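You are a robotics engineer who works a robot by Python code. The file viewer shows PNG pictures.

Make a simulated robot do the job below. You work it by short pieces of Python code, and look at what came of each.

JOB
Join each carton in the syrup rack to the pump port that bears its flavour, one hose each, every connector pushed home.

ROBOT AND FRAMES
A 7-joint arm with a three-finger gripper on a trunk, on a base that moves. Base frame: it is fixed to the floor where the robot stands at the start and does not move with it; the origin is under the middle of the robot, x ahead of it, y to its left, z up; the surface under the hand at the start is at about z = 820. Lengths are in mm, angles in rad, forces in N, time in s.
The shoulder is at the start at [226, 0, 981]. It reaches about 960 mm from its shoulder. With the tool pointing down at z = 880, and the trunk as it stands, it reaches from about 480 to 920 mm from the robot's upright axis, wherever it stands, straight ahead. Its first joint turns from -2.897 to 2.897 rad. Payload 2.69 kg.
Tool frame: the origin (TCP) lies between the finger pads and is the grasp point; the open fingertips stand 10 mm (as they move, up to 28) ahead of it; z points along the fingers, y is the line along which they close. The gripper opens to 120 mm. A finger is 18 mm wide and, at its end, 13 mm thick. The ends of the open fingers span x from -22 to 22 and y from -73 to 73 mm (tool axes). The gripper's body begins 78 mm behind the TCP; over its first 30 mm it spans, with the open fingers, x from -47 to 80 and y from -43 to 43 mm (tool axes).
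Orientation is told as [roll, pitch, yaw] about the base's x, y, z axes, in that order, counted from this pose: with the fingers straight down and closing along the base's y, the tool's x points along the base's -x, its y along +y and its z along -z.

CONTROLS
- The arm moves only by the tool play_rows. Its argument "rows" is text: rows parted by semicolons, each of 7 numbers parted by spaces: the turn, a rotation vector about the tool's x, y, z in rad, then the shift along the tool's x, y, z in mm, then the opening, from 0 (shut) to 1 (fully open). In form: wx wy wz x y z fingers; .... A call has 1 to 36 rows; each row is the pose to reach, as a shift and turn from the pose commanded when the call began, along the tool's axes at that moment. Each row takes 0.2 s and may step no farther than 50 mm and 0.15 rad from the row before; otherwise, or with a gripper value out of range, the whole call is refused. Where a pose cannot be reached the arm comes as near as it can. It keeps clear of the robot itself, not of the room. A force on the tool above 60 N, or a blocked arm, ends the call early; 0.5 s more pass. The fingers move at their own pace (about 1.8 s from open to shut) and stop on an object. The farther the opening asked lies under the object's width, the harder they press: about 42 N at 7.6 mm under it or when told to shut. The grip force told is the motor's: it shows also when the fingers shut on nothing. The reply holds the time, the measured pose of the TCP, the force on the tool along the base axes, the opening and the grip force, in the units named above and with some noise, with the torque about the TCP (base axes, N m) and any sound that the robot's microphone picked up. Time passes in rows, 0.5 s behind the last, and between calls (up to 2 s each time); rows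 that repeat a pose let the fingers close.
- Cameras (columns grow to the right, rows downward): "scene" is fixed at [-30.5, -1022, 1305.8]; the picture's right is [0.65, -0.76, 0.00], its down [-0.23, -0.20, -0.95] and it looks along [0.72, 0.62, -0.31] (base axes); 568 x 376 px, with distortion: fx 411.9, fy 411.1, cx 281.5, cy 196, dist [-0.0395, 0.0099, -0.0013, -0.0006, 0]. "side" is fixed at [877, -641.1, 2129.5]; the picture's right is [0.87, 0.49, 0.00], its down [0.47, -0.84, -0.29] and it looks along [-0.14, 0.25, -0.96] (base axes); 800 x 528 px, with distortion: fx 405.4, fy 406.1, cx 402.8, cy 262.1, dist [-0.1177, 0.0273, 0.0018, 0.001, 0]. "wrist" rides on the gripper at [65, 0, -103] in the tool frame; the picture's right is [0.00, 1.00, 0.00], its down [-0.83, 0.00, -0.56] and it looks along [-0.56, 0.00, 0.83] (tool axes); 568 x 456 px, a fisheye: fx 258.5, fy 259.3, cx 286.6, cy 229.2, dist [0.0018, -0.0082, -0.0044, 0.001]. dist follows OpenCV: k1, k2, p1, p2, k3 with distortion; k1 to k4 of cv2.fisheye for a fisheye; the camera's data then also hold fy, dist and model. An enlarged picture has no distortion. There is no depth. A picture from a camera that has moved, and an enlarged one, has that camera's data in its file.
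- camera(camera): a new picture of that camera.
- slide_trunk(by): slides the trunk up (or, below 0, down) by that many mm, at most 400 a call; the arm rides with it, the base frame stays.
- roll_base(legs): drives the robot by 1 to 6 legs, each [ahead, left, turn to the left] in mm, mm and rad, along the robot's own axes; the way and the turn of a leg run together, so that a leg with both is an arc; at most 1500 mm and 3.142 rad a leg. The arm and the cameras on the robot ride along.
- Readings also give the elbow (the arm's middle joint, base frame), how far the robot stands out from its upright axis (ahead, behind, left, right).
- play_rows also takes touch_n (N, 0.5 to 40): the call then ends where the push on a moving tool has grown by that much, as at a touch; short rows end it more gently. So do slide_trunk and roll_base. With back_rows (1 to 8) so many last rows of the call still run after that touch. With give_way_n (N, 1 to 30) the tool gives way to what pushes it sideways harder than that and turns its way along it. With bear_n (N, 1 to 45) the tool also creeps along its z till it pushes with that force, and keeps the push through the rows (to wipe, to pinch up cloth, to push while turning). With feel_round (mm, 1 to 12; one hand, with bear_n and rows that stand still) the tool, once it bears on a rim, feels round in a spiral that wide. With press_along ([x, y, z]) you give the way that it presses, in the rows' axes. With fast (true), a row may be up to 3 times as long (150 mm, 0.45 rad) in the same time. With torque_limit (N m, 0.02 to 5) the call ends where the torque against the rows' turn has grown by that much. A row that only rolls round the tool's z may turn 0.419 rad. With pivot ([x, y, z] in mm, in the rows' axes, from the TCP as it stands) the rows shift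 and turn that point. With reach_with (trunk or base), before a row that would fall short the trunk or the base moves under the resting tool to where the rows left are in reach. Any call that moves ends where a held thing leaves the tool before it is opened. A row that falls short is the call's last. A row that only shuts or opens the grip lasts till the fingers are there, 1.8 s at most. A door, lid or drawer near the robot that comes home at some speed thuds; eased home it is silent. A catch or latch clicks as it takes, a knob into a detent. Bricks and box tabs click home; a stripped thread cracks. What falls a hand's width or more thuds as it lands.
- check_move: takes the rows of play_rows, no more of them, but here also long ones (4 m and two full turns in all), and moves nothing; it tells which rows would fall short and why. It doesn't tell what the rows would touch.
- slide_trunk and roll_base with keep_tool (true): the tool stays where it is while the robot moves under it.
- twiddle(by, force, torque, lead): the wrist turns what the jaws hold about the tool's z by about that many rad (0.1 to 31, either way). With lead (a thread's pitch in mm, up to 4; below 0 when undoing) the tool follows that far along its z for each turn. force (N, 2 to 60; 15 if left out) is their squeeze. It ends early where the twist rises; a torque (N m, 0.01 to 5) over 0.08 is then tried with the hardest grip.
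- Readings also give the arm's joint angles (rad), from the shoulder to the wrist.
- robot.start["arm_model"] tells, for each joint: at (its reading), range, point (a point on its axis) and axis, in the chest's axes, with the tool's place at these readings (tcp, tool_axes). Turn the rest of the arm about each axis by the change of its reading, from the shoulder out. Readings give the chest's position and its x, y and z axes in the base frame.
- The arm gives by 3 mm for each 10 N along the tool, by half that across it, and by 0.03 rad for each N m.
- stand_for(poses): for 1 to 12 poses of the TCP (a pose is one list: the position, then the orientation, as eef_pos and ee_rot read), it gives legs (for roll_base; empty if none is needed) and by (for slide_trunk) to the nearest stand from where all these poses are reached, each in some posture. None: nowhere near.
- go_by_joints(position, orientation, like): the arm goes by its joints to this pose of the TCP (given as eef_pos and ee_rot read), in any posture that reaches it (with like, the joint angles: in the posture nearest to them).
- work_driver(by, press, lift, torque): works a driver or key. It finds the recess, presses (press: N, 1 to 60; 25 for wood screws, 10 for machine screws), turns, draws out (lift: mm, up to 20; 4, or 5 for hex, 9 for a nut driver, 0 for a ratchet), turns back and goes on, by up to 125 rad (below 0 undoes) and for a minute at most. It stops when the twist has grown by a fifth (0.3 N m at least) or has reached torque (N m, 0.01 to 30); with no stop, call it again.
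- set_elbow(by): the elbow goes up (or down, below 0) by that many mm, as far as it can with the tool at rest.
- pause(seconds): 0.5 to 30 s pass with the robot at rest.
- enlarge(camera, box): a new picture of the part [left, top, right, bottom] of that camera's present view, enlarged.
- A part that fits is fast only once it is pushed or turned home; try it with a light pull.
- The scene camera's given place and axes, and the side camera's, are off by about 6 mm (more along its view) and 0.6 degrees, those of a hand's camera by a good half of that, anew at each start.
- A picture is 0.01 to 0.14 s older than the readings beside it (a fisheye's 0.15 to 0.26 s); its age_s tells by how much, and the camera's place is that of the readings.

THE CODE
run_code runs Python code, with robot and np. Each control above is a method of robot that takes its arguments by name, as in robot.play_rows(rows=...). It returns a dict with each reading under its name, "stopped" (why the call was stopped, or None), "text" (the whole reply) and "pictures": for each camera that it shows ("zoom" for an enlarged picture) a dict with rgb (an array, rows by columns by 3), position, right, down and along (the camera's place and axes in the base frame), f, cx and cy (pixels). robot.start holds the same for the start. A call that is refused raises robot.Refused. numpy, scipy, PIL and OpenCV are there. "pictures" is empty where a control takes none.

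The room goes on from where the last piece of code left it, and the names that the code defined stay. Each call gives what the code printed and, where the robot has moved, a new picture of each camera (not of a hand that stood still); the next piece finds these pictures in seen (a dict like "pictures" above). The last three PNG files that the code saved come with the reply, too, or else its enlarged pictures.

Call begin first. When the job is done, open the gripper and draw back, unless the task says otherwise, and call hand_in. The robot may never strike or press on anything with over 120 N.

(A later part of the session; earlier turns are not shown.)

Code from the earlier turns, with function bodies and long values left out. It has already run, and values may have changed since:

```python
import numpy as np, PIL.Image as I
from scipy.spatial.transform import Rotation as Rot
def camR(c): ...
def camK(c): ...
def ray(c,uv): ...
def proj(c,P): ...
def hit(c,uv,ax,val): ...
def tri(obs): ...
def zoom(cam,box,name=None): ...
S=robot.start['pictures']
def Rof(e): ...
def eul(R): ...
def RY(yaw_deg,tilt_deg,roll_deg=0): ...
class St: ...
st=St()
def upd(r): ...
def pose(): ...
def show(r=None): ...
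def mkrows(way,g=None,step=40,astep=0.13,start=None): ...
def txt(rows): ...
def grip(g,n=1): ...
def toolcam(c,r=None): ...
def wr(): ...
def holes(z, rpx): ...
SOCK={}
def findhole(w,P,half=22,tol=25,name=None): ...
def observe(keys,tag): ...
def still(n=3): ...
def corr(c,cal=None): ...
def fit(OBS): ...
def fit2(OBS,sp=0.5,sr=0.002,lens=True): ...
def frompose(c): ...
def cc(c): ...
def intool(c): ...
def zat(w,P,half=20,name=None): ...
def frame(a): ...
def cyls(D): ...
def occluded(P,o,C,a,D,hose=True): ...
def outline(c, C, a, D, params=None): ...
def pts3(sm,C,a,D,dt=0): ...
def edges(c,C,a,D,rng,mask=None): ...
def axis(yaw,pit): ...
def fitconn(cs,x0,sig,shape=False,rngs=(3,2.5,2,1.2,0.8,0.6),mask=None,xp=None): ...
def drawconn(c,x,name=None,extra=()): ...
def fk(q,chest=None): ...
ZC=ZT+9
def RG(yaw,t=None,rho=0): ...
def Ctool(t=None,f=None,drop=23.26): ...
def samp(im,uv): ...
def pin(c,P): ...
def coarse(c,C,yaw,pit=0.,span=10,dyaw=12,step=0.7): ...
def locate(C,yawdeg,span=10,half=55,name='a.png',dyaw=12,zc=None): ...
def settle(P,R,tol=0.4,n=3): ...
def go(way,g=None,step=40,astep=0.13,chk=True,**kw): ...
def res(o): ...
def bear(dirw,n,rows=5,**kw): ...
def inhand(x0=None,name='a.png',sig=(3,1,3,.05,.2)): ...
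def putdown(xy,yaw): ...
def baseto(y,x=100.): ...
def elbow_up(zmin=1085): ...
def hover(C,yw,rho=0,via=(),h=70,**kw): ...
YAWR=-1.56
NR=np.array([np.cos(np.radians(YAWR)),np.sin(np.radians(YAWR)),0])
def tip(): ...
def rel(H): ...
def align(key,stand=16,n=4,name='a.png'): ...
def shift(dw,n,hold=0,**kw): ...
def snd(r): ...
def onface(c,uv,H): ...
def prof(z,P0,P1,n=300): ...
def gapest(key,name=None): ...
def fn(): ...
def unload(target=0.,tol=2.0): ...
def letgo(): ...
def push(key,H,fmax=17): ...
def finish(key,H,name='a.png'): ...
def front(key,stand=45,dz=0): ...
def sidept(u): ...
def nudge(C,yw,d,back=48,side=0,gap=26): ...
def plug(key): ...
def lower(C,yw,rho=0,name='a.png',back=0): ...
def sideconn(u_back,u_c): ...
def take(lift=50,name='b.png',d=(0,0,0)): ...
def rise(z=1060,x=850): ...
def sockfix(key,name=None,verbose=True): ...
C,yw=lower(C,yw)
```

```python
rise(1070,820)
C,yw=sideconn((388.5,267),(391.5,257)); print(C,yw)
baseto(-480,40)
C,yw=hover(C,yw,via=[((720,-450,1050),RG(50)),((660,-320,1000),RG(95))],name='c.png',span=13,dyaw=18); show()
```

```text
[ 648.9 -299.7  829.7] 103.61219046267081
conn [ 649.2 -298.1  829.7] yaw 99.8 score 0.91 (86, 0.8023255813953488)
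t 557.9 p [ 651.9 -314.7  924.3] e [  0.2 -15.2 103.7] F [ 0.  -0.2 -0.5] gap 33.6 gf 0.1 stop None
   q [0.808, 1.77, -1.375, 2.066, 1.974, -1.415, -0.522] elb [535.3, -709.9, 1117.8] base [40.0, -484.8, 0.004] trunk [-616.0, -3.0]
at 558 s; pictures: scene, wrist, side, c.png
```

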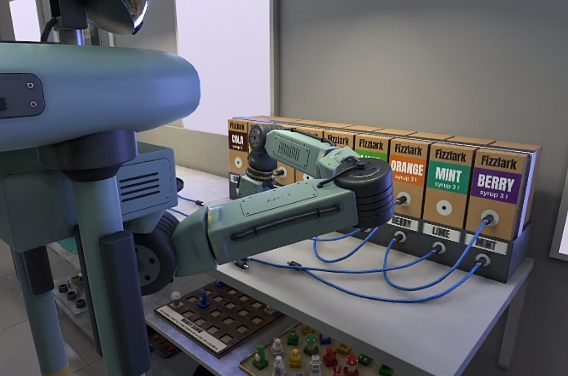

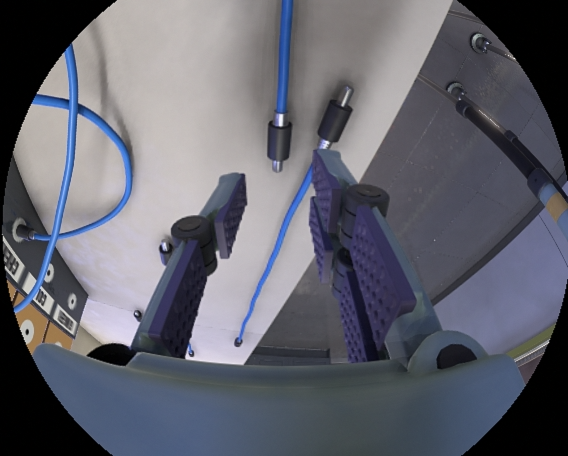

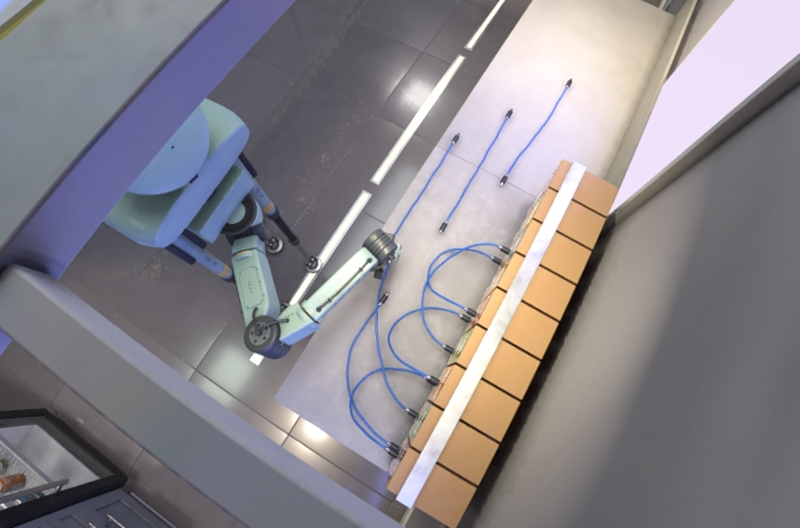

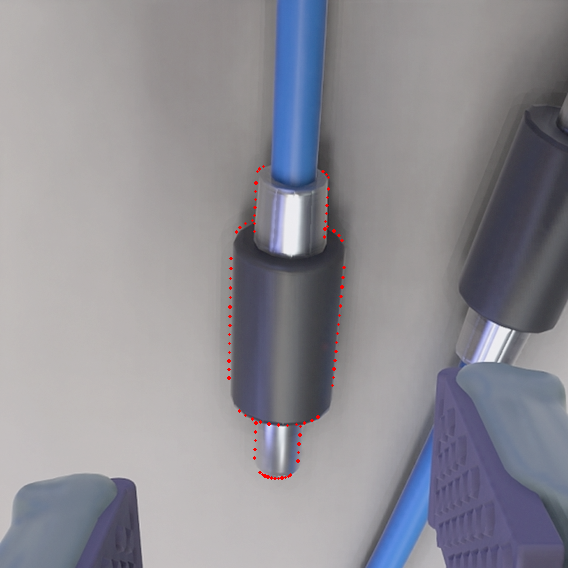

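```python
for u in [(525,115),(462,290),(458,355),(420,450),(368,565)]:
    print(Rot.from_euler('z',yw,degrees=True).inv().apply(hit(st.z,u,2,ZC-2)-C))
grip(27/120,2)
C,yw=lower(C,yw); x=take(d=(10,-18,0))
go([((700,-380,980),RG(85)),((780,-450,1030),RG(50)),((850,-480,1022),RG(15)),front('c5',34,8)],step=22); still(); print(st.r['mean force'])
x=inhand(name='b.png')
```

```text
[-34.4  33.4  -2. ]
[-7.1 28.8 -2. ]
[ 4.6 30.2 -2. ]
[24.3 26.5 -2. ]
[52.6 19.9 -2. ]
conn [ 648.9 -299.   829.7] yaw 99.0 score 0.83 (80, 0.5375)
conn [ 649.7 -296.3  829.7] yaw 99.8 score 0.82 (80, 0.8875)
conn [ 649.  -298.2  829.7] yaw 99.8 score 0.83 (80, 0.725)
conn [ 649.2 -298.2  829.9] yaw 99.8 score 0.86 (80, 0.775)
down at [ 652.1 -313.4  853.1] F [0.05, -0.1, 2.91] conn rel [ 15.5   0.2 -23.2]
in hand (fwd,left,up) [ 15.9  -0.2 -23.4] yaw,pitch [-0.2 -0.4] (80, 0.8875) gap 17.9 gf 41.9
[-0.05, 0.13, -0.2]
in hand (fwd,left,up) [ 15.9  -0.  -23.5] yaw,pitch [ 0.1 -0.4] (80, 0.8375) gap 17.9 gf 42.0
at 572 s; pictures: scene, wrist, side, a.png, b.png
```

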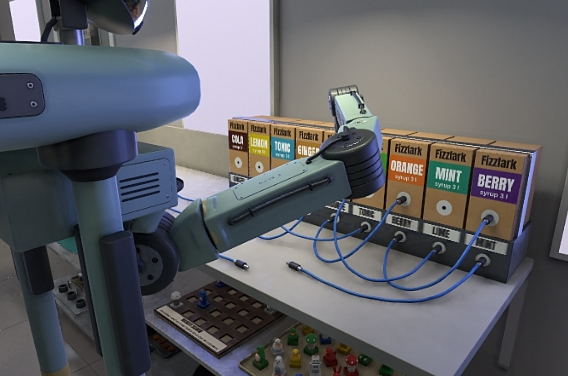

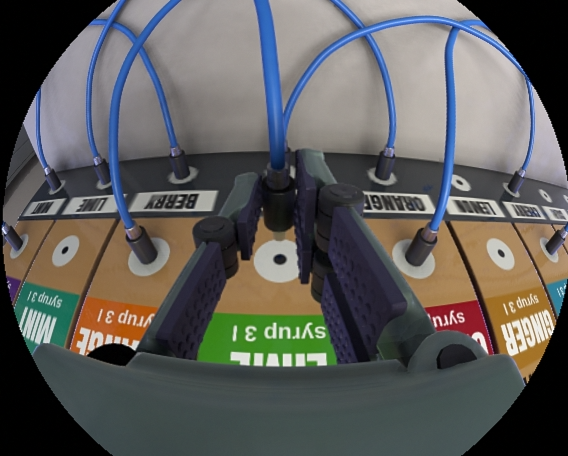

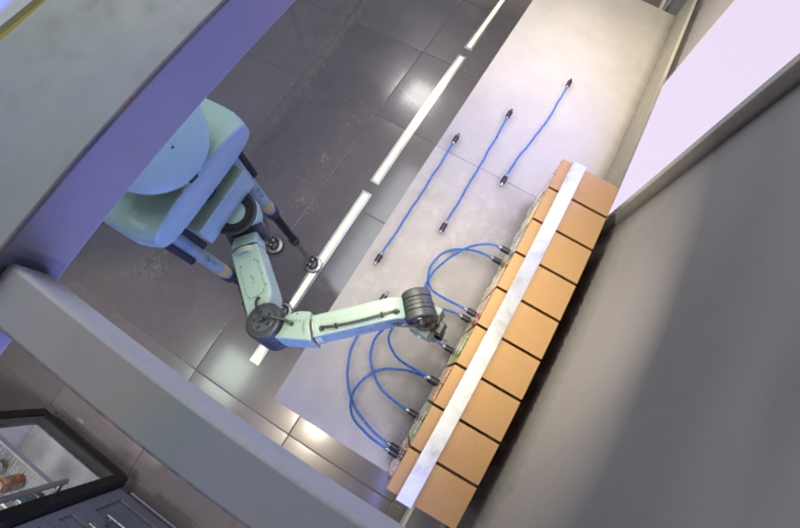

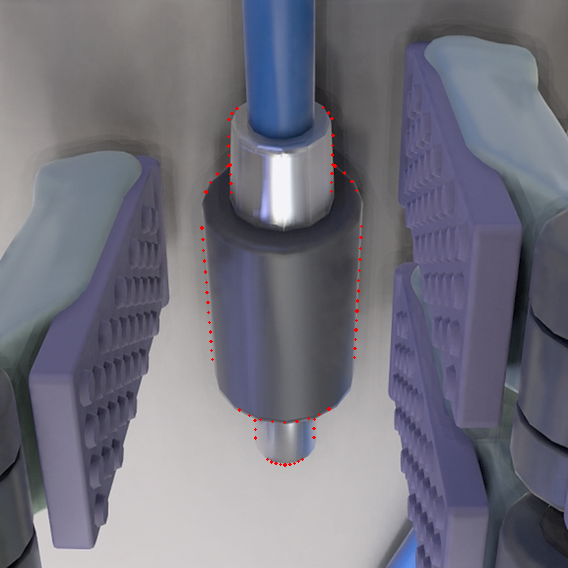

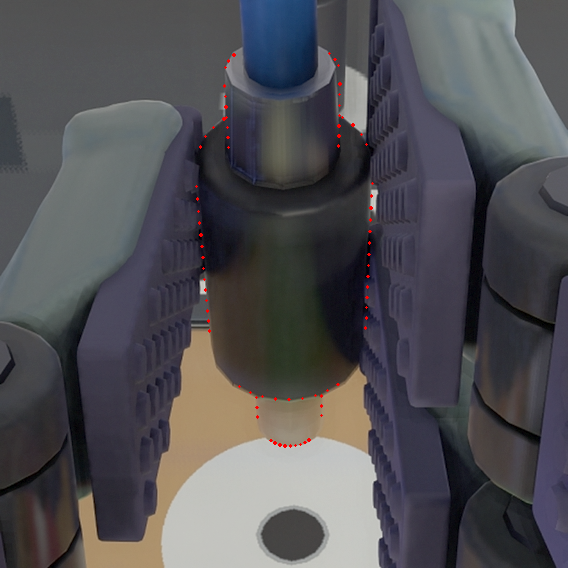

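```python
plug('c5')
```

```text
seen ['p3', 'c5'] offset [ 0.6 -0.3 -0.9] res 1.7
 tip rel (in,left,up) [-37.    0.2   9.5] e [ -0.1 -14.9  -1.5]
 seen ['c5'] offset [ 0.5  0.1 -0.5] res 0.0
 tip rel (in,left,up) [-15.3  -0.7  -1.1] e [ -0.2 -15.   -1.4]
 seen ['c5'] offset [ 0.3  1.9 -1. ] res 0.0
 tip rel (in,left,up) [-16.    0.    0.2] e [ -0.1 -14.8  -1.5]
 first push [ 8.7 -1.4  0.4] [-3.82, -0.44, -0.12] []
   [10.1 -1.4  0.2] [-8.2, -0.35, -0.42] [0.03, 0.18, -0.01] [] (5.6, 8.7)
   [10.8 -1.1  0.5] [-10.38, -1.27, -0.38] [-0.01, 0.23, -0.08] [] (4.9, 8.7)
   [10.8 -1.1 -0.9] [-13.35, -1.27, -0.62] [-0.01, 0.29, -0.07] [] (4.0, 8.7)
   [14.4 -2.4  1.2] [-10.2, -0.47, -0.95] [-0.04, 0.22, -0.06] ['heard: snap'] (1.6, 8.7)
   [15.3 -1.9  0.7] [-12.23, -1.79, -0.06] [-0.02, 0.29, -0.02] [] (0.2, 8.7)
   [15.4 -2.   0.7] [-15.73, -1.61, -0.67] [-0.02, 0.33, -0.03] [] (0.2, 8.7)
home True
 pull 2.9 gap (0.3, 8.6) (0.3, 8.6) [-0.65, -0.79, -2.25]
t 591.2 p [ 893.7 -479.4 1062.9] e [ -0.1 -19.9  -1.7] F [ 0.7 -0.1  0.7] gap 33.9 gf 0.0 stop None
   q [0.749, 1.946, -1.349, 1.382, 1.674, -1.587, 0.724] elb [535.2, -680.4, 1177.6] base [40.1, -484.8, 0.004] trunk [-616.0, -3.0]
at 591 s; pictures: scene, wrist, side, b.png, c.png, a.png
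```

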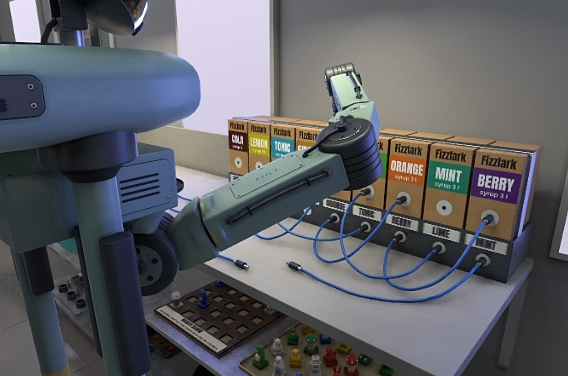

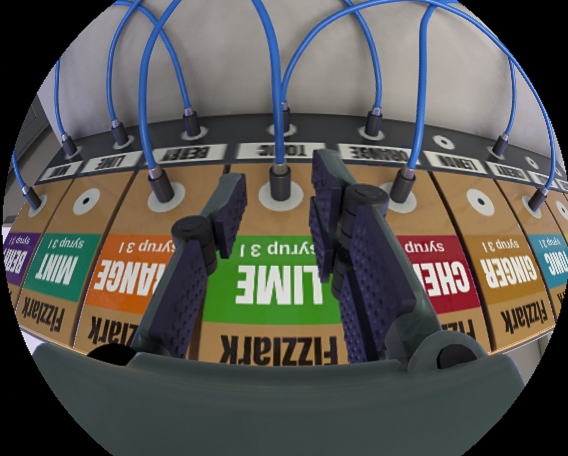

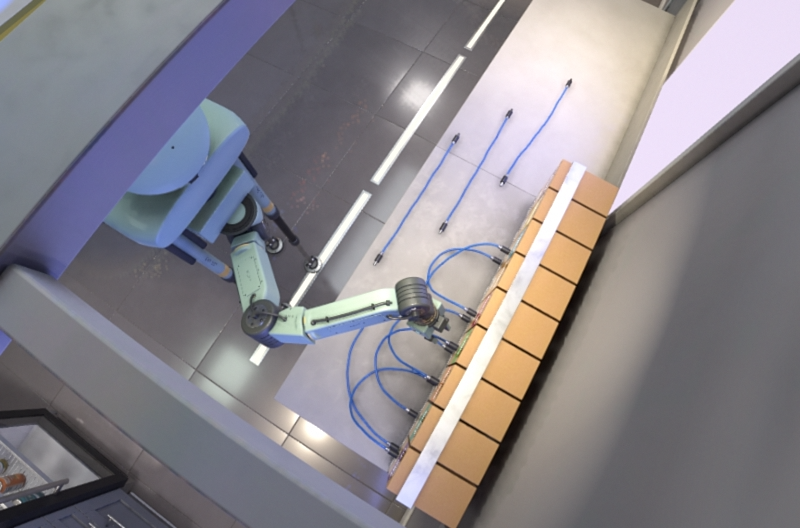

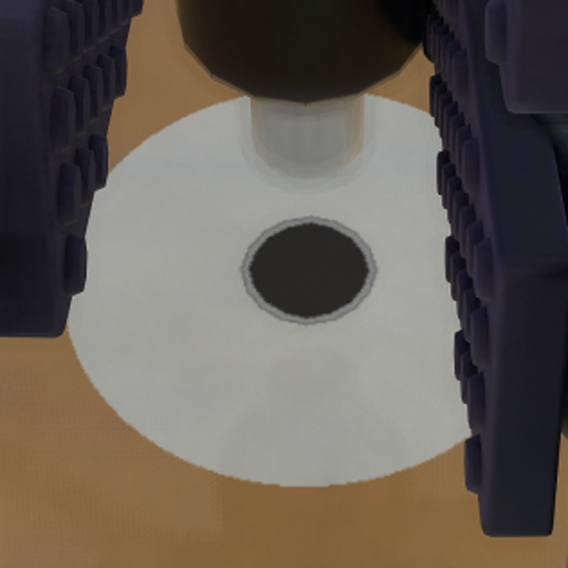

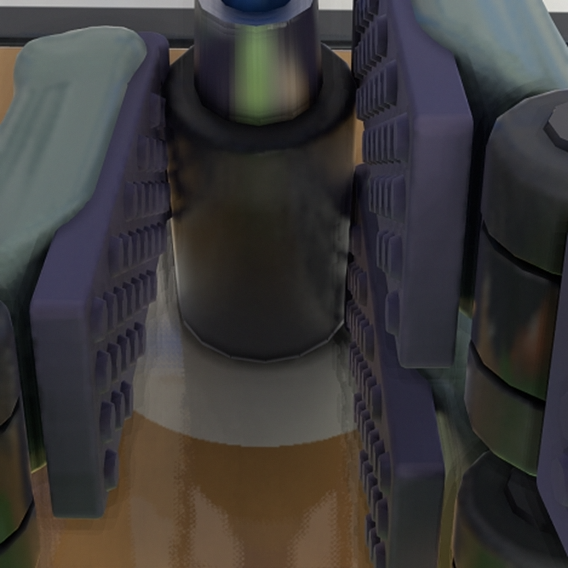

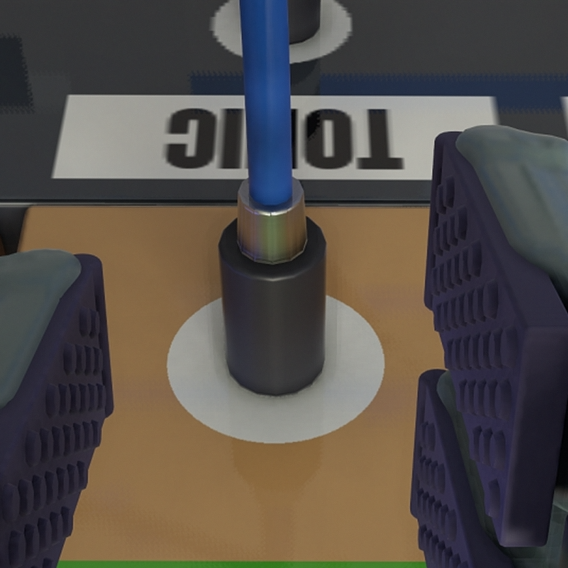

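```python
rise(1070,800)
C,yw=sideconn((377,306),(384.5,297.5)); print(C,yw)
baseto(-580,50)
C,yw=hover(C,yw,via=[((690,-450,1050),RG(72))],name='c.png',span=13,dyaw=18); show()
```

```text
[ 697.4 -431.2  829.7] 78.64501155873951
conn [ 696.2 -437.3  829.7] yaw 83.6 score 0.92 (88, 0.8977272727272727)
t 598.9 p [ 695.1 -445.9  923.6] e [  0.  -14.9  78.6] F [0.1 0.  0.7] gap 33.9 gf 0.0 stop None
   q [0.895, 1.794, -1.388, 2.07, 1.899, -1.365, -0.173] elb [523.5, -831.0, 1124.8] base [52.3, -575.2, 0.001] trunk [-616.0, -2.0]
at 599 s; pictures: scene, wrist, side, c.png
```

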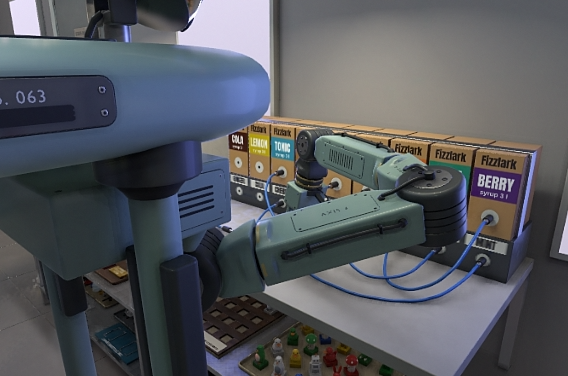

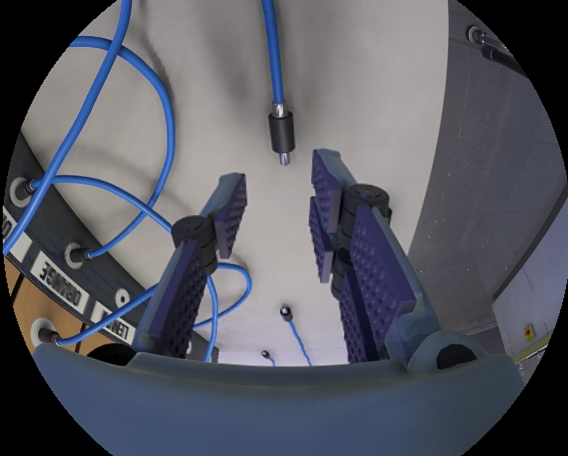

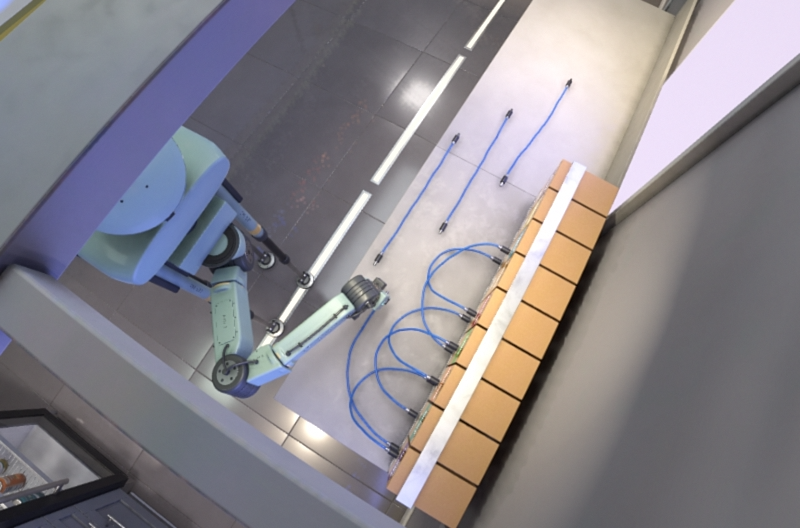

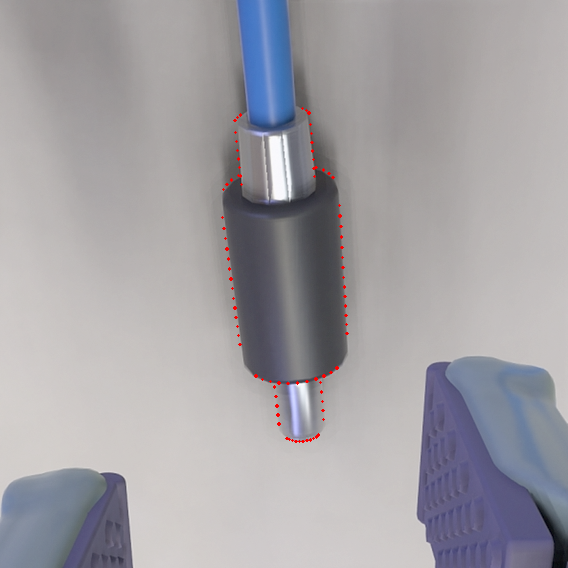

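```python
C,yw=lower(C,yw); x=take(d=(0,-15,0))
go([((695,-520,1000),RG(75)),((750,-620,1035),RG(45)),((840,-695,1025),RG(12)),front('c7',34,8)],step=22); still(); print(st.r['mean force'])
x=inhand(name='b.png')
```

```text
conn [ 695.2 -437.7  829.7] yaw 83.6 score 0.89 (80, 0.875)
conn [ 695.8 -436.2  829.7] yaw 83.5 score 0.89 (80, 0.8625)
down at [ 694.3 -451.7  852.9] F [0.16, 0.29, 2.4] conn rel [ 15.6   0.2 -23.2]
in hand (fwd,left,up) [ 16.3  -0.2 -23.6] yaw,pitch [-0.  -0.3] (80, 0.875) gap 18.4 gf 42.1
[-0.05, 0.02, -0.31]
in hand (fwd,left,up) [ 16.3  -0.1 -23.5] yaw,pitch [ 0.  -0.4] (80, 0.9375) gap 18.4 gf 42.2
at 614 s; pictures: scene, wrist, side, a.png, b.png
```

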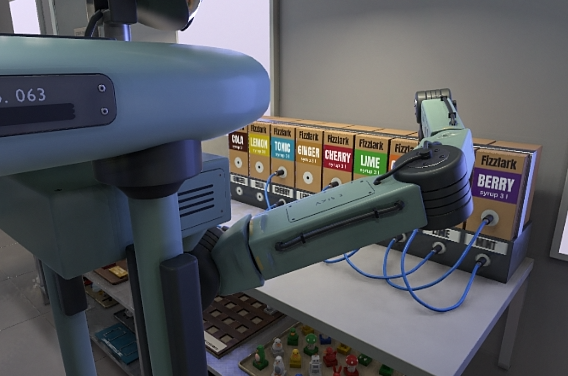

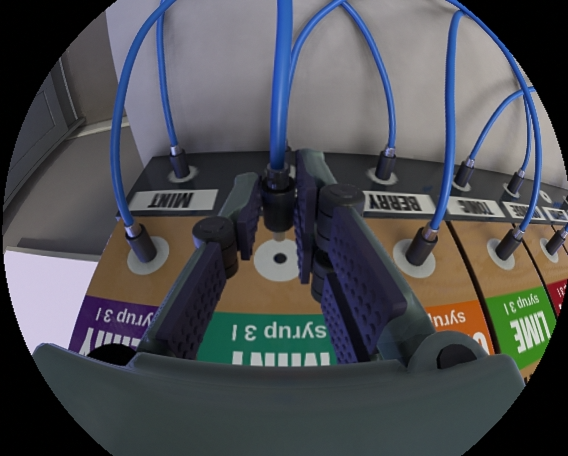

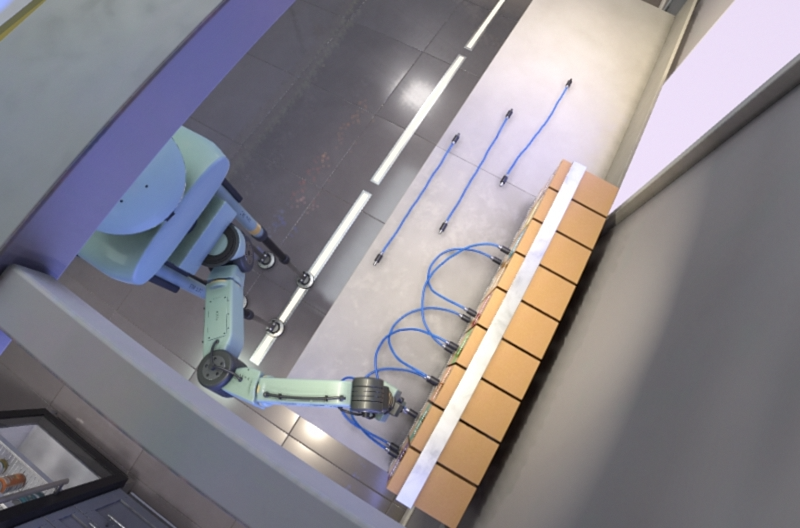

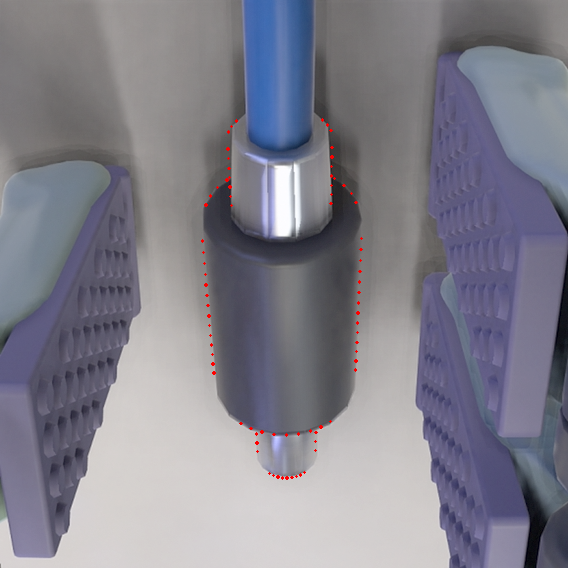

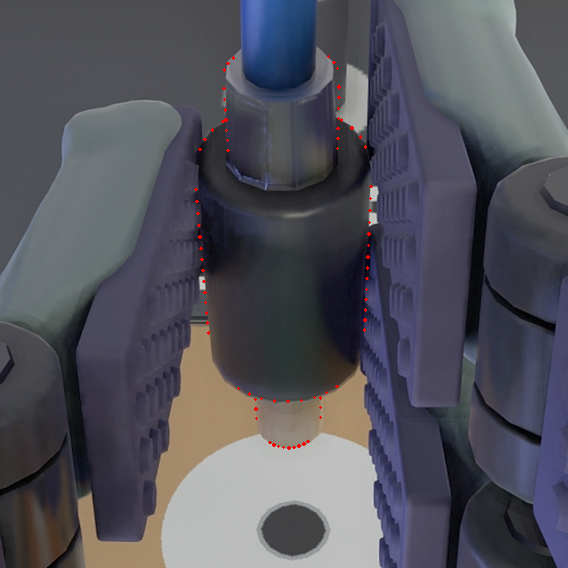

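```python
plug('c7')
```

```text
seen ['c7'] offset [ 0.6 -0.6 -0.3] res 0.0
 tip rel (in,left,up) [-34.6  -0.2   9. ] e [ -0.2 -14.8  -1.2]
 seen ['c7'] offset [ 0.6 -0.2 -0.3] res 0.0
 tip rel (in,left,up) [-15.6   0.4  -0.8] e [  0.2 -15.   -1.8]
 seen ['c7'] offset [ 0.3  0.9 -1.1] res 0.0
 tip rel (in,left,up) [-15.8  -0.6   0.1] e [  0.2 -15.   -1.8]
 seen ['c7'] offset [ 0.8 -0.3  0.3] res 0.0
 tip rel (in,left,up) [-16.5   0.8   0. ] e [ -0.6 -15.1  -1.1]
 first push [ 6.6 -0.2 -1.1] [-3.08, -0.14, -0.15] []
   [10.2  1.1 -0.9] [-8.04, 0.22, -0.43] [0.0, 0.21, 0.04] [] (5.6, 8.5)
   [12.   1.  -1.8] [-11.03, 0.72, -0.5] [0.01, 0.28, 0.0] [] (4.6, 8.6)
   [10.4  0.7 -1.3] [-13.09, -0.35, -0.69] [0.03, 0.31, 0.01] [] (3.9, 8.6)
   [14.3  0.2 -0.7] [-10.58, -0.62, -1.09] [0.0, 0.29, -0.04] ['heard: snap'] (0.7, 8.5)
   [15.3 -0.2 -0. ] [-11.11, 0.33, -0.94] [-0.03, 0.25, -0.04] [] (0.2, 8.6)
   [15.4 -0.3  0. ] [-17.12, 1.1, -0.99] [0.04, 0.37, -0.04] [] (0.1, 8.6)
home True
 pull 3.9 gap (0.3, 8.4) (0.3, 8.5) [-0.09, 0.68, -2.25]
t 634.1 p [ 887.9 -700.5 1064.1] e [  0.1 -20.1  -1.7] F [ 0.4 -0.5  0.3] gap 33.9 gf 0.0 stop None
   q [0.974, 1.908, -1.304, 1.398, 1.693, -1.574, 0.518] elb [494.2, -837.8, 1168.1] base [52.3, -575.2, 0.001] trunk [-616.0, -2.0]
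at 634 s; pictures: scene, wrist, side, b.png, c.png, a.png
```

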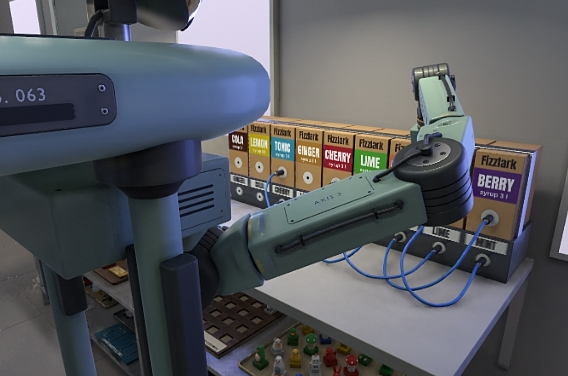

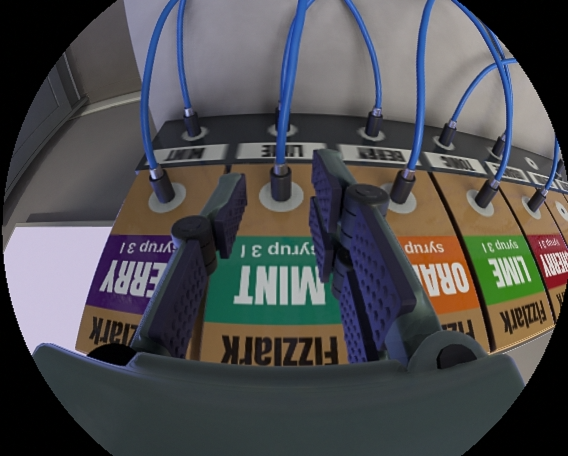

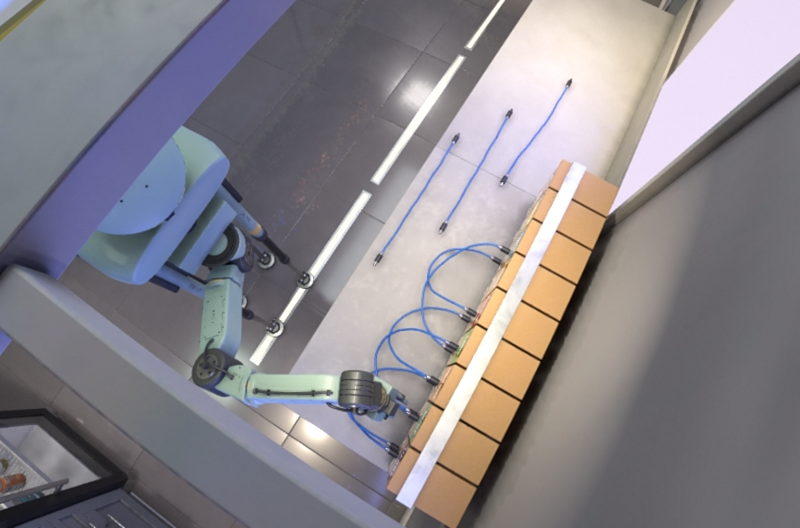

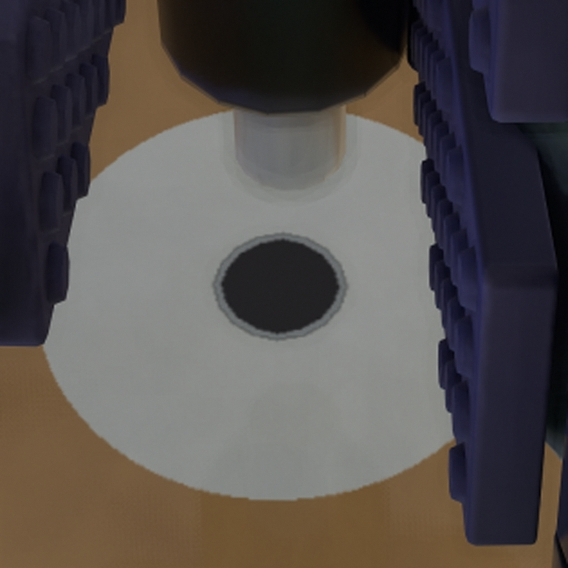

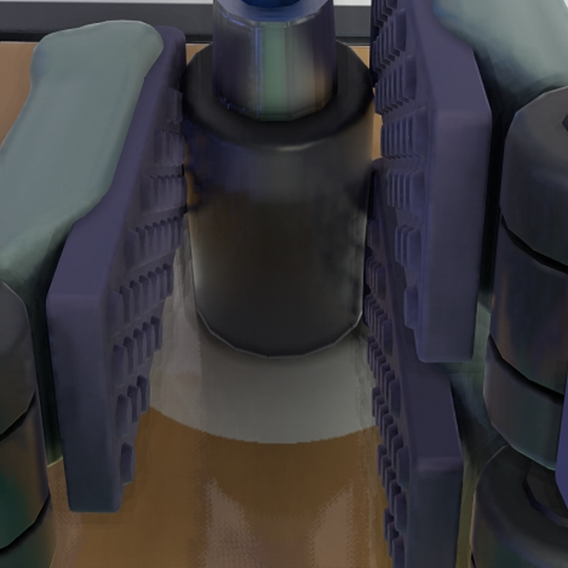

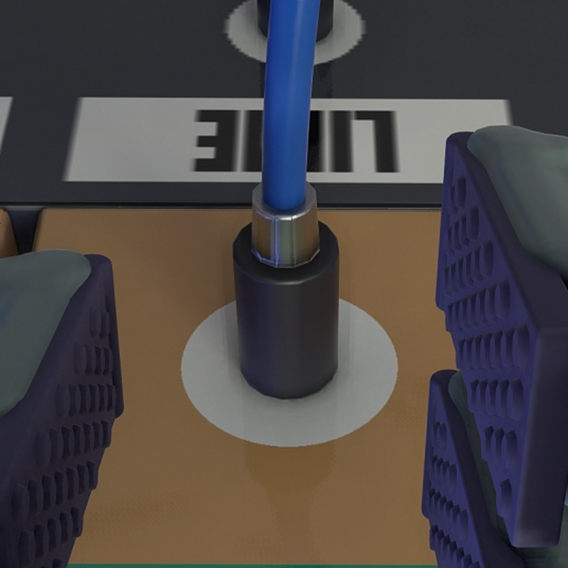

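```python
rise(1070,780)
C,yw=sideconn((447.5,219),(443,228)); print(C,yw)
baseto(-30,70)
C,yw=hover(C,yw,via=[((760,-120,1040),RG(-70))],name='c.png',span=13,dyaw=18); show()
C,yw=lower(C,yw); x=take()
go([((790,-105,920),RG(-60)),((850,-65,915),RG(-25)),front('p1',38,8)],step=22); still(); print(st.r['mean force'])
x=inhand(name='b.png')
```

```text
[ 752.  -122.2  829.7] -87.27484039988106
conn [ 751.7 -120.3  829.7] yaw -91.0 score 0.92 (87, 0.9655172413793104)
t 644.6 p [ 751.  -105.8  927.5] e [ -0.1 -15.  -87.3] F [ 0.7  0.4 -0.3] gap 33.9 gf 0.0 stop None
   q [1.042, 1.906, -1.494, 1.932, 1.735, -1.719, 2.403] elb [495.8, -302.6, 1163.4] base [70.2, -23.6, -0.003] trunk [-615.0, -2.0]
conn [ 752.  -118.6  829.7] yaw -91.1 score 0.84 (80, 0.825)
conn [ 753.  -118.   829.7] yaw -91.0 score 0.85 (80, 0.825)
conn [ 753.  -119.4  830.3] yaw -91.1 score 0.87 (80, 0.95)
down at [ 753.1 -103.2  853.5] F [0.02, -0.75, 2.8] conn rel [ 16.2   0.2 -23.2]
in hand (fwd,left,up) [ 16.9  -0.2 -23.1] yaw,pitch [ 0.2 -0.1] (80, 0.8875) gap 18.1 gf 41.5
[0.22, 0.09, -0.07]
in hand (fwd,left,up) [ 16.8  -0.2 -23.2] yaw,pitch [-0.1  0.2] (80, 0.8375) gap 18.1 gf 41.9
at 657 s; pictures: scene, wrist, side, c.png, a.png, b.png
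```

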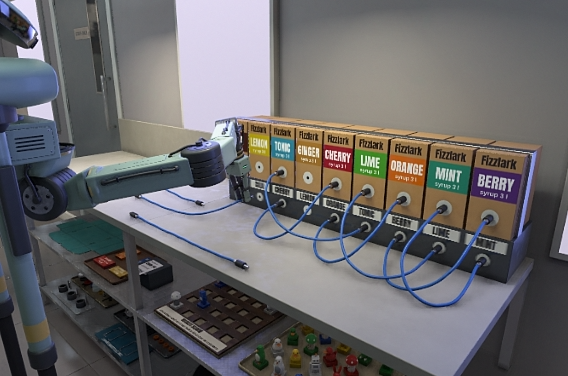

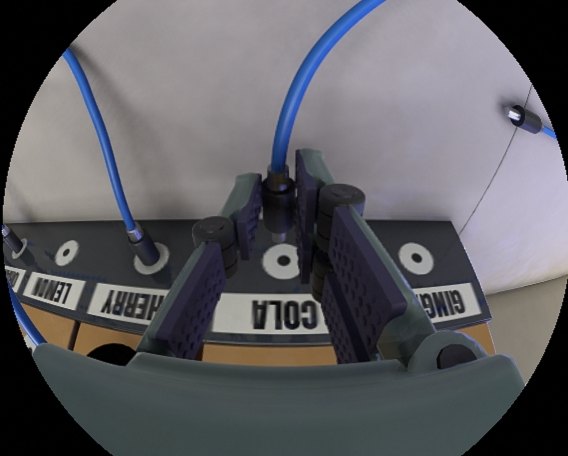

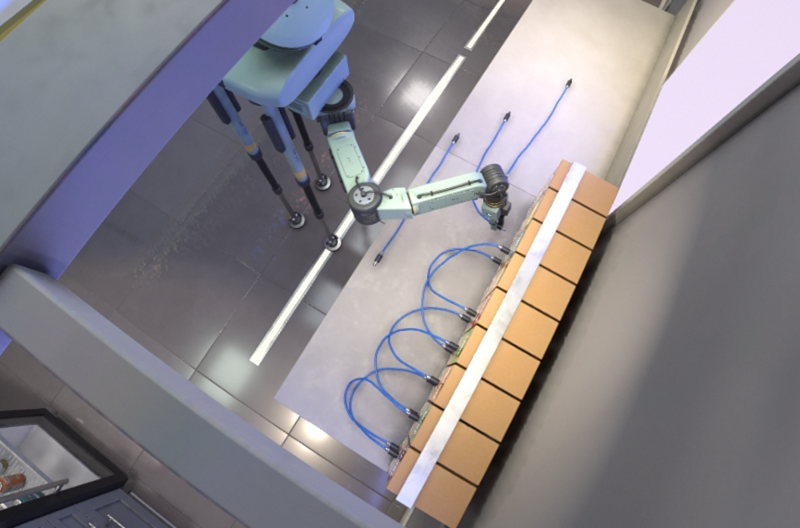

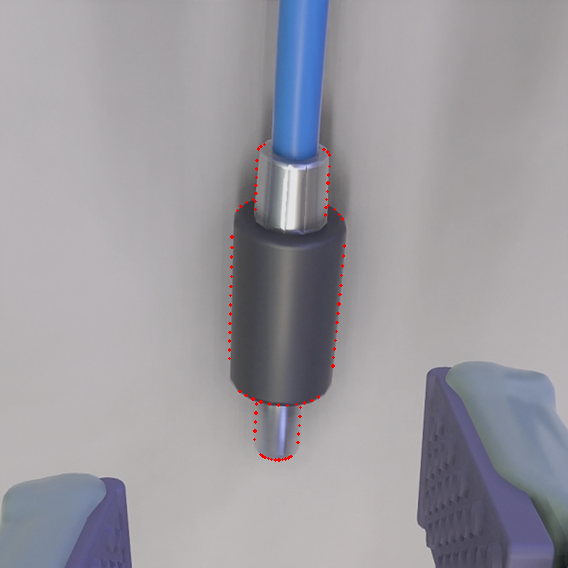

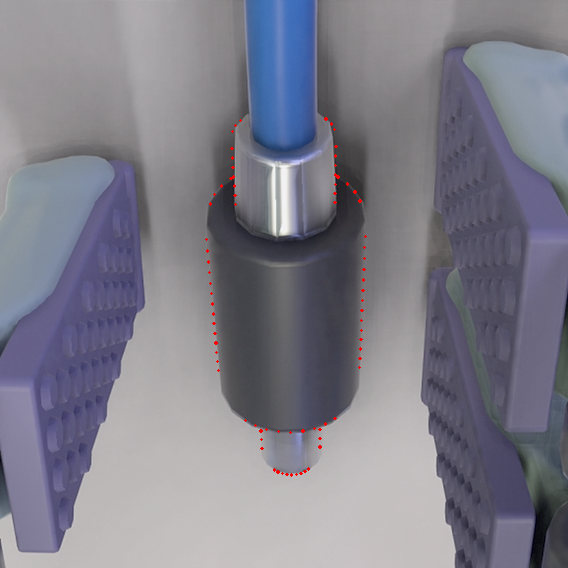

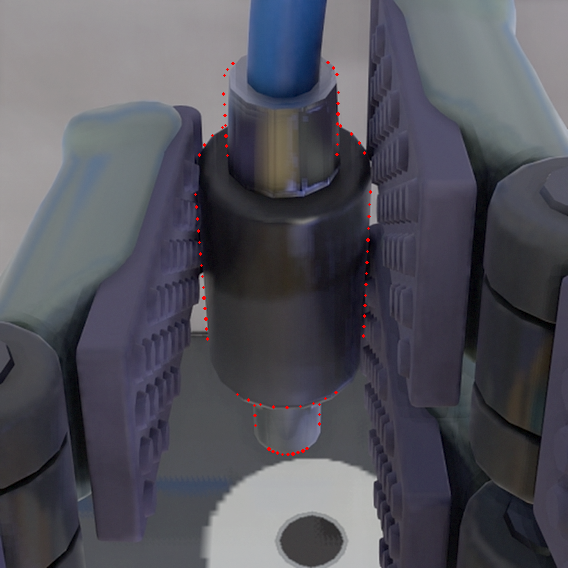

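```python
plug('p1')
```

```text
seen ['p0', 'p1'] offset [-0.2 -0.1 -1.2] res 0.9
 tip rel (in,left,up) [-36.9  -2.9   9.4] e [  0.2 -15.   -1.7]
 seen ['p0', 'p1'] offset [ 0.2  1.6 -0.9] res 0.4
 tip rel (in,left,up) [-16.4   0.9   0.5] e [  0.1 -15.   -1.6]
 seen ['p0', 'p1'] offset [-0.5 -0.8 -2.2] res 0.5
 tip rel (in,left,up) [-15.4  -0.1  -0.1] e [  0.1 -15.   -1.6]
 first push [8.9 1.7 1.3] [-3.44, 0.22, 1.1] []
   [10.3  0.6  0.7] [-9.89, -0.4, 1.45] [-0.04, 0.17, -0.05] [] (4.8, 8.4)
   [10.7  1.1  1.5] [-11.49, -0.24, 2.19] [-0.03, 0.19, -0.04] [] (4.2, 8.5)
   [12.2  1.9  1.4] [-10.35, -0.09, 1.61] [0.01, 0.18, 0.01] [] (1.8, 8.5)
   [14.5  0.7  1.8] [-9.92, 0.19, 1.1] [-0.01, 0.17, -0.02] ['heard: snap'] (0.3, 8.5)
   [14.6  2.   1.1] [-12.79, 0.37, 1.81] [-0.02, 0.22, 0.01] [] (-0.3, 8.6)
   [14.7  2.   1.2] [-17.6, 0.71, 1.58] [-0.01, 0.24, -0.01] [] (-0.3, 8.6)
home True
 pull 3.1 gap (-0.1, 8.4) (-0.2, 8.4) [0.24, -0.08, 0.18]
t 676.4 p [903.2 -39.7 952. ] e [ -0.1 -19.7  -1.4] F [-0.1  0.1  0.2] gap 33.6 gf 0.1 stop None
   q [0.853, 1.787, -1.424, 1.632, 1.543, -1.468, 0.824] elb [551.3, -269.1, 1120.7] base [70.2, -23.6, -0.003] trunk [-615.0, -2.0]
at 676 s; pictures: scene, wrist, side, b.png, c.png, a.png
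```

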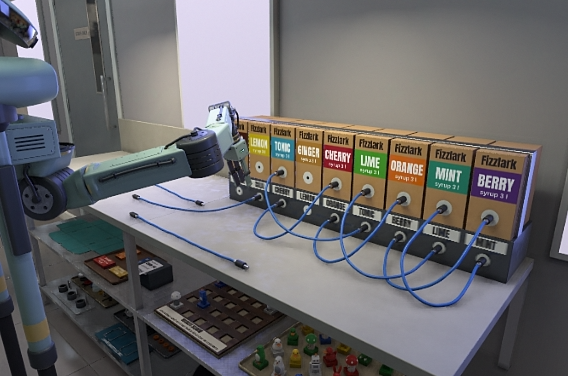

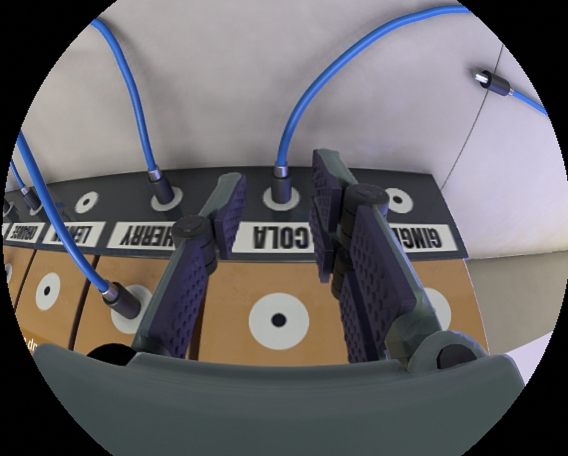

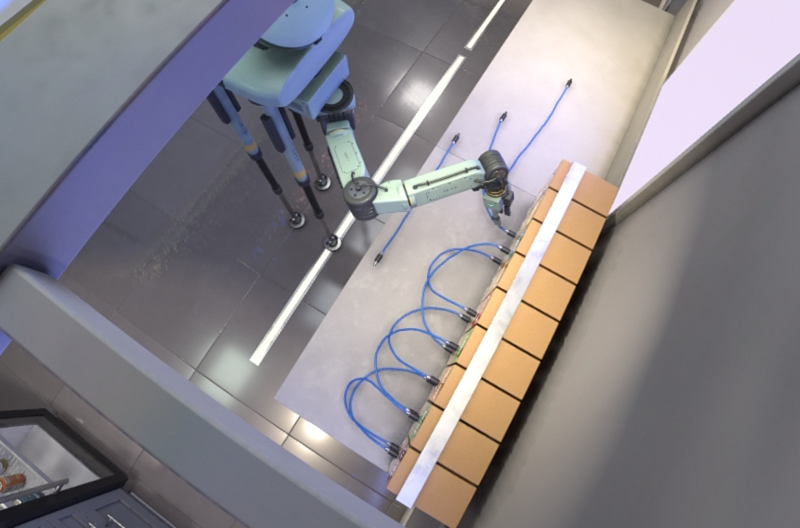

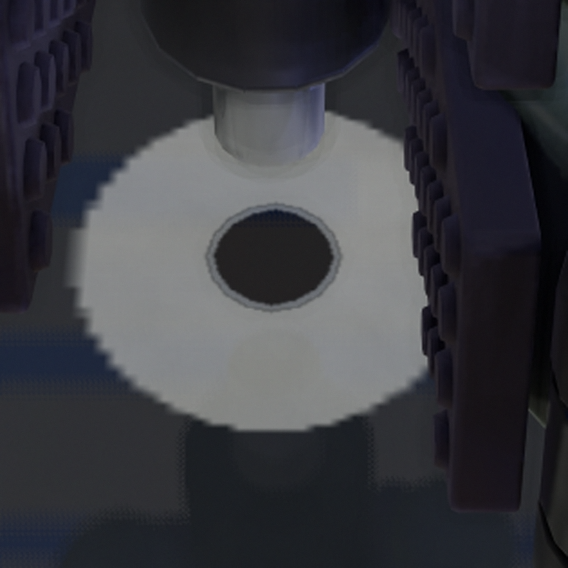

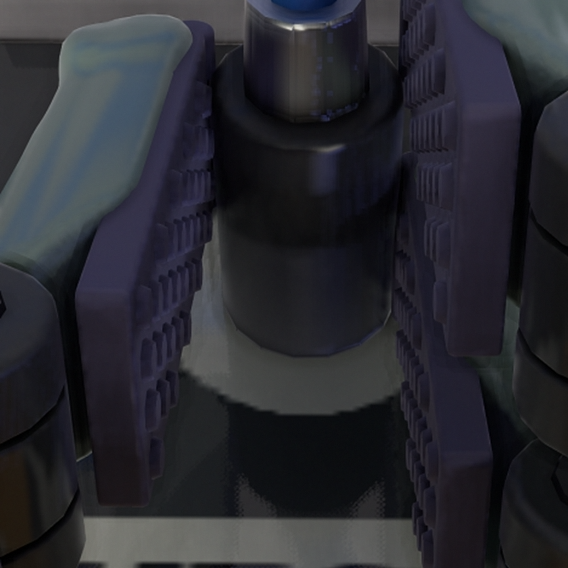

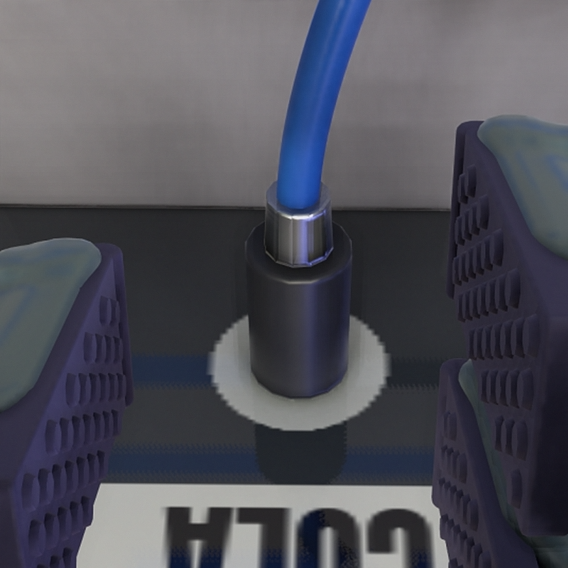

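```python
from scipy.interpolate import splprep,splev
sd=np.array([(500,248),(480,244),(462,245),(445,252),(431,266),(422,290),(422,315),(432,334),(446,347)],float)
sc=np.array([(275,173),(268,184),(267,200),(273,218),(285,231),(302,239),(325,241),(345,236),(360,229)],float)
t,_=splprep(sc.T,s=2); scd=np.array(splev(np.linspace(0,1,200),t)).T
cs=dict(S['scene']); cs['position']=cs['position']+np.array([14,14,5]); cd=dict(S['side']); cd['position']=cd['position']+np.array([6,0,0])
print(tri([(cs,(281,172)),(cd,(506,250))]),SOCK['c2']-NR*14)
for i,u in enumerate(sd):
    lo,hi=max(0,int(i/8*200)-45),min(200,int(i/8*200)+45)
    b=min((tri([(cd,u),(cs,v)]) for v in scd[lo:hi]),key=lambda x:x[1][0]); print(b[0],round(b[1][0],1))
rise(1070,800)
C,yw=sideconn((382.5,250.5),(377.5,259.5)); print(C,yw)
baseto(-190,40)
C,yw=hover(C,yw,via=[((660,-290,1030),RG(-70))],name='c.png',span=13,dyaw=18); show()
```

```text
(array([ 967.5, -152. ,  975.4]), [np.float64(2.4950565877067117), np.float64(2.495056587706883)]) [ 967.  -152.6  976. ]
[ 953.6 -105.1  862.5] 0.2
[ 890.5 -164.5  951.6] 3.2
[ 845.2 -203.7  969.8] 5.4
[ 806.4 -240.   958. ] 0.0
[ 785.5 -283.5  900.1] 0.4
[ 794.8 -356.7  860.2] 0.4
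[ 832.8 -426.4  853.7] 0.2
[ 888.4 -464.5  862.1] 0.3
[ 943.  -476.   868.6] 4.4
[ 612.1 -330.2  829.7] -88.01085994779423
conn [ 614.3 -326.   829.7] yaw -92.0 score 0.92 (88, 0.9772727272727273)
t 684.4 p [ 611.7 -313.2  927.4] e [  0.1 -15.1 -88.1] F [-1.1  0.   0.1] gap 33.6 gf 0.0 stop None
   q [1.389, 1.943, -1.381, 2.276, 1.803, -1.669, 2.435] elb [360.7, -510.6, 1174.2] base [43.0, -189.6, 0.002] trunk [-615.0, -2.0]
at 684 s; pictures: scene, wrist, side, c.png
```

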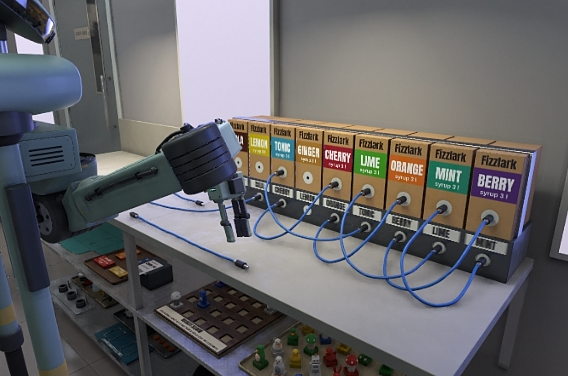

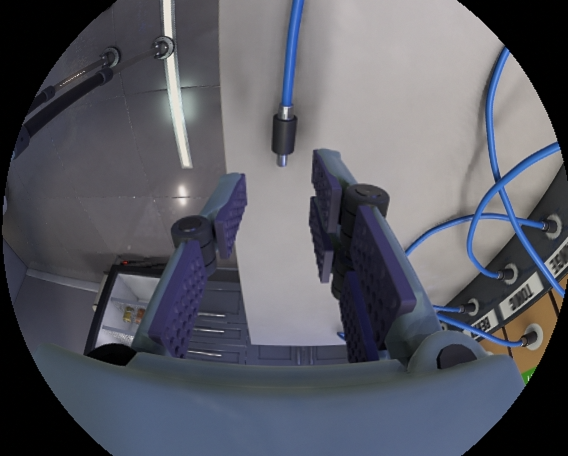

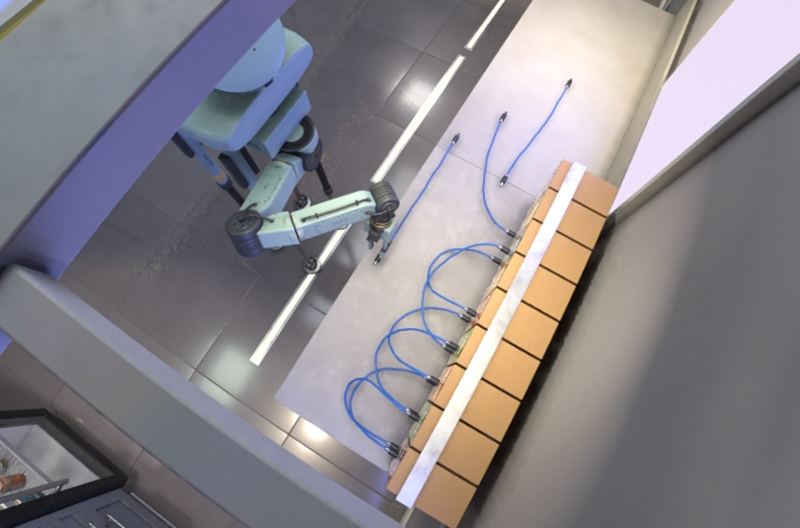

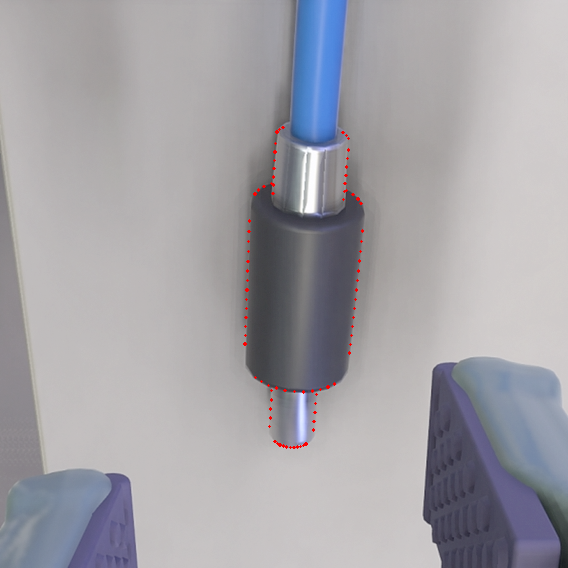

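```python
C,yw=lower(C,yw); x=take()
go([((660,-340,990),RG(-75)),((760,-310,1030),RG(-35)),((880,-263,1020),RG(YAWR))],step=25)
baseto(-190,70)
r=go([((897,-262,960),RG(YAWR)),front('p3',28,8)],step=8,touch_n=4); still(); print(st.r['mean force']); show()
x=inhand(name='b.png')
```

```text
conn [ 615.6 -326.7  829.7] yaw -91.9 score 0.88 (80, 0.8375)
conn [ 613.8 -325.8  829.7] yaw -92.3 score 0.90 (80, 0.9)
conn [ 614.7 -327.4  829.7] yaw -92.0 score 0.90 (80, 0.9125)
conn [ 613.5 -326.3  829.6] yaw -91.9 score 0.89 (80, 0.925)
down at [ 613.7 -311.5  852.8] F [-0.26, -1.05, 4.72] conn rel [ 14.8   0.3 -23.2]
in hand (fwd,left,up) [ 15.7  -0.2 -23.1] yaw,pitch [0.2 0.5] (79, 0.9493670886075949) gap 18.1 gf 41.7
[-0.33, 0.1, 0.18]
t 705.6 p [ 905.9 -260.3  898.3] e [  0.3 -14.9  -1.7] F [ 0.2 -0.2 -0.4] gap 18.1 gf 41.7 stop None
   q [0.897, 1.681, -1.457, 1.553, 1.515, -1.48, 0.689] elb [542.7, -453.1, 1080.7] base [69.2, -191.8, -0.009] trunk [-615.0, -2.0]
in hand (fwd,left,up) [ 15.6  -0.2 -23.1] yaw,pitch [-0.1  0.5] (79, 0.9113924050632911) gap 18.1 gf 41.7
at 706 s; pictures: scene, wrist, side, a.png, b.png
```

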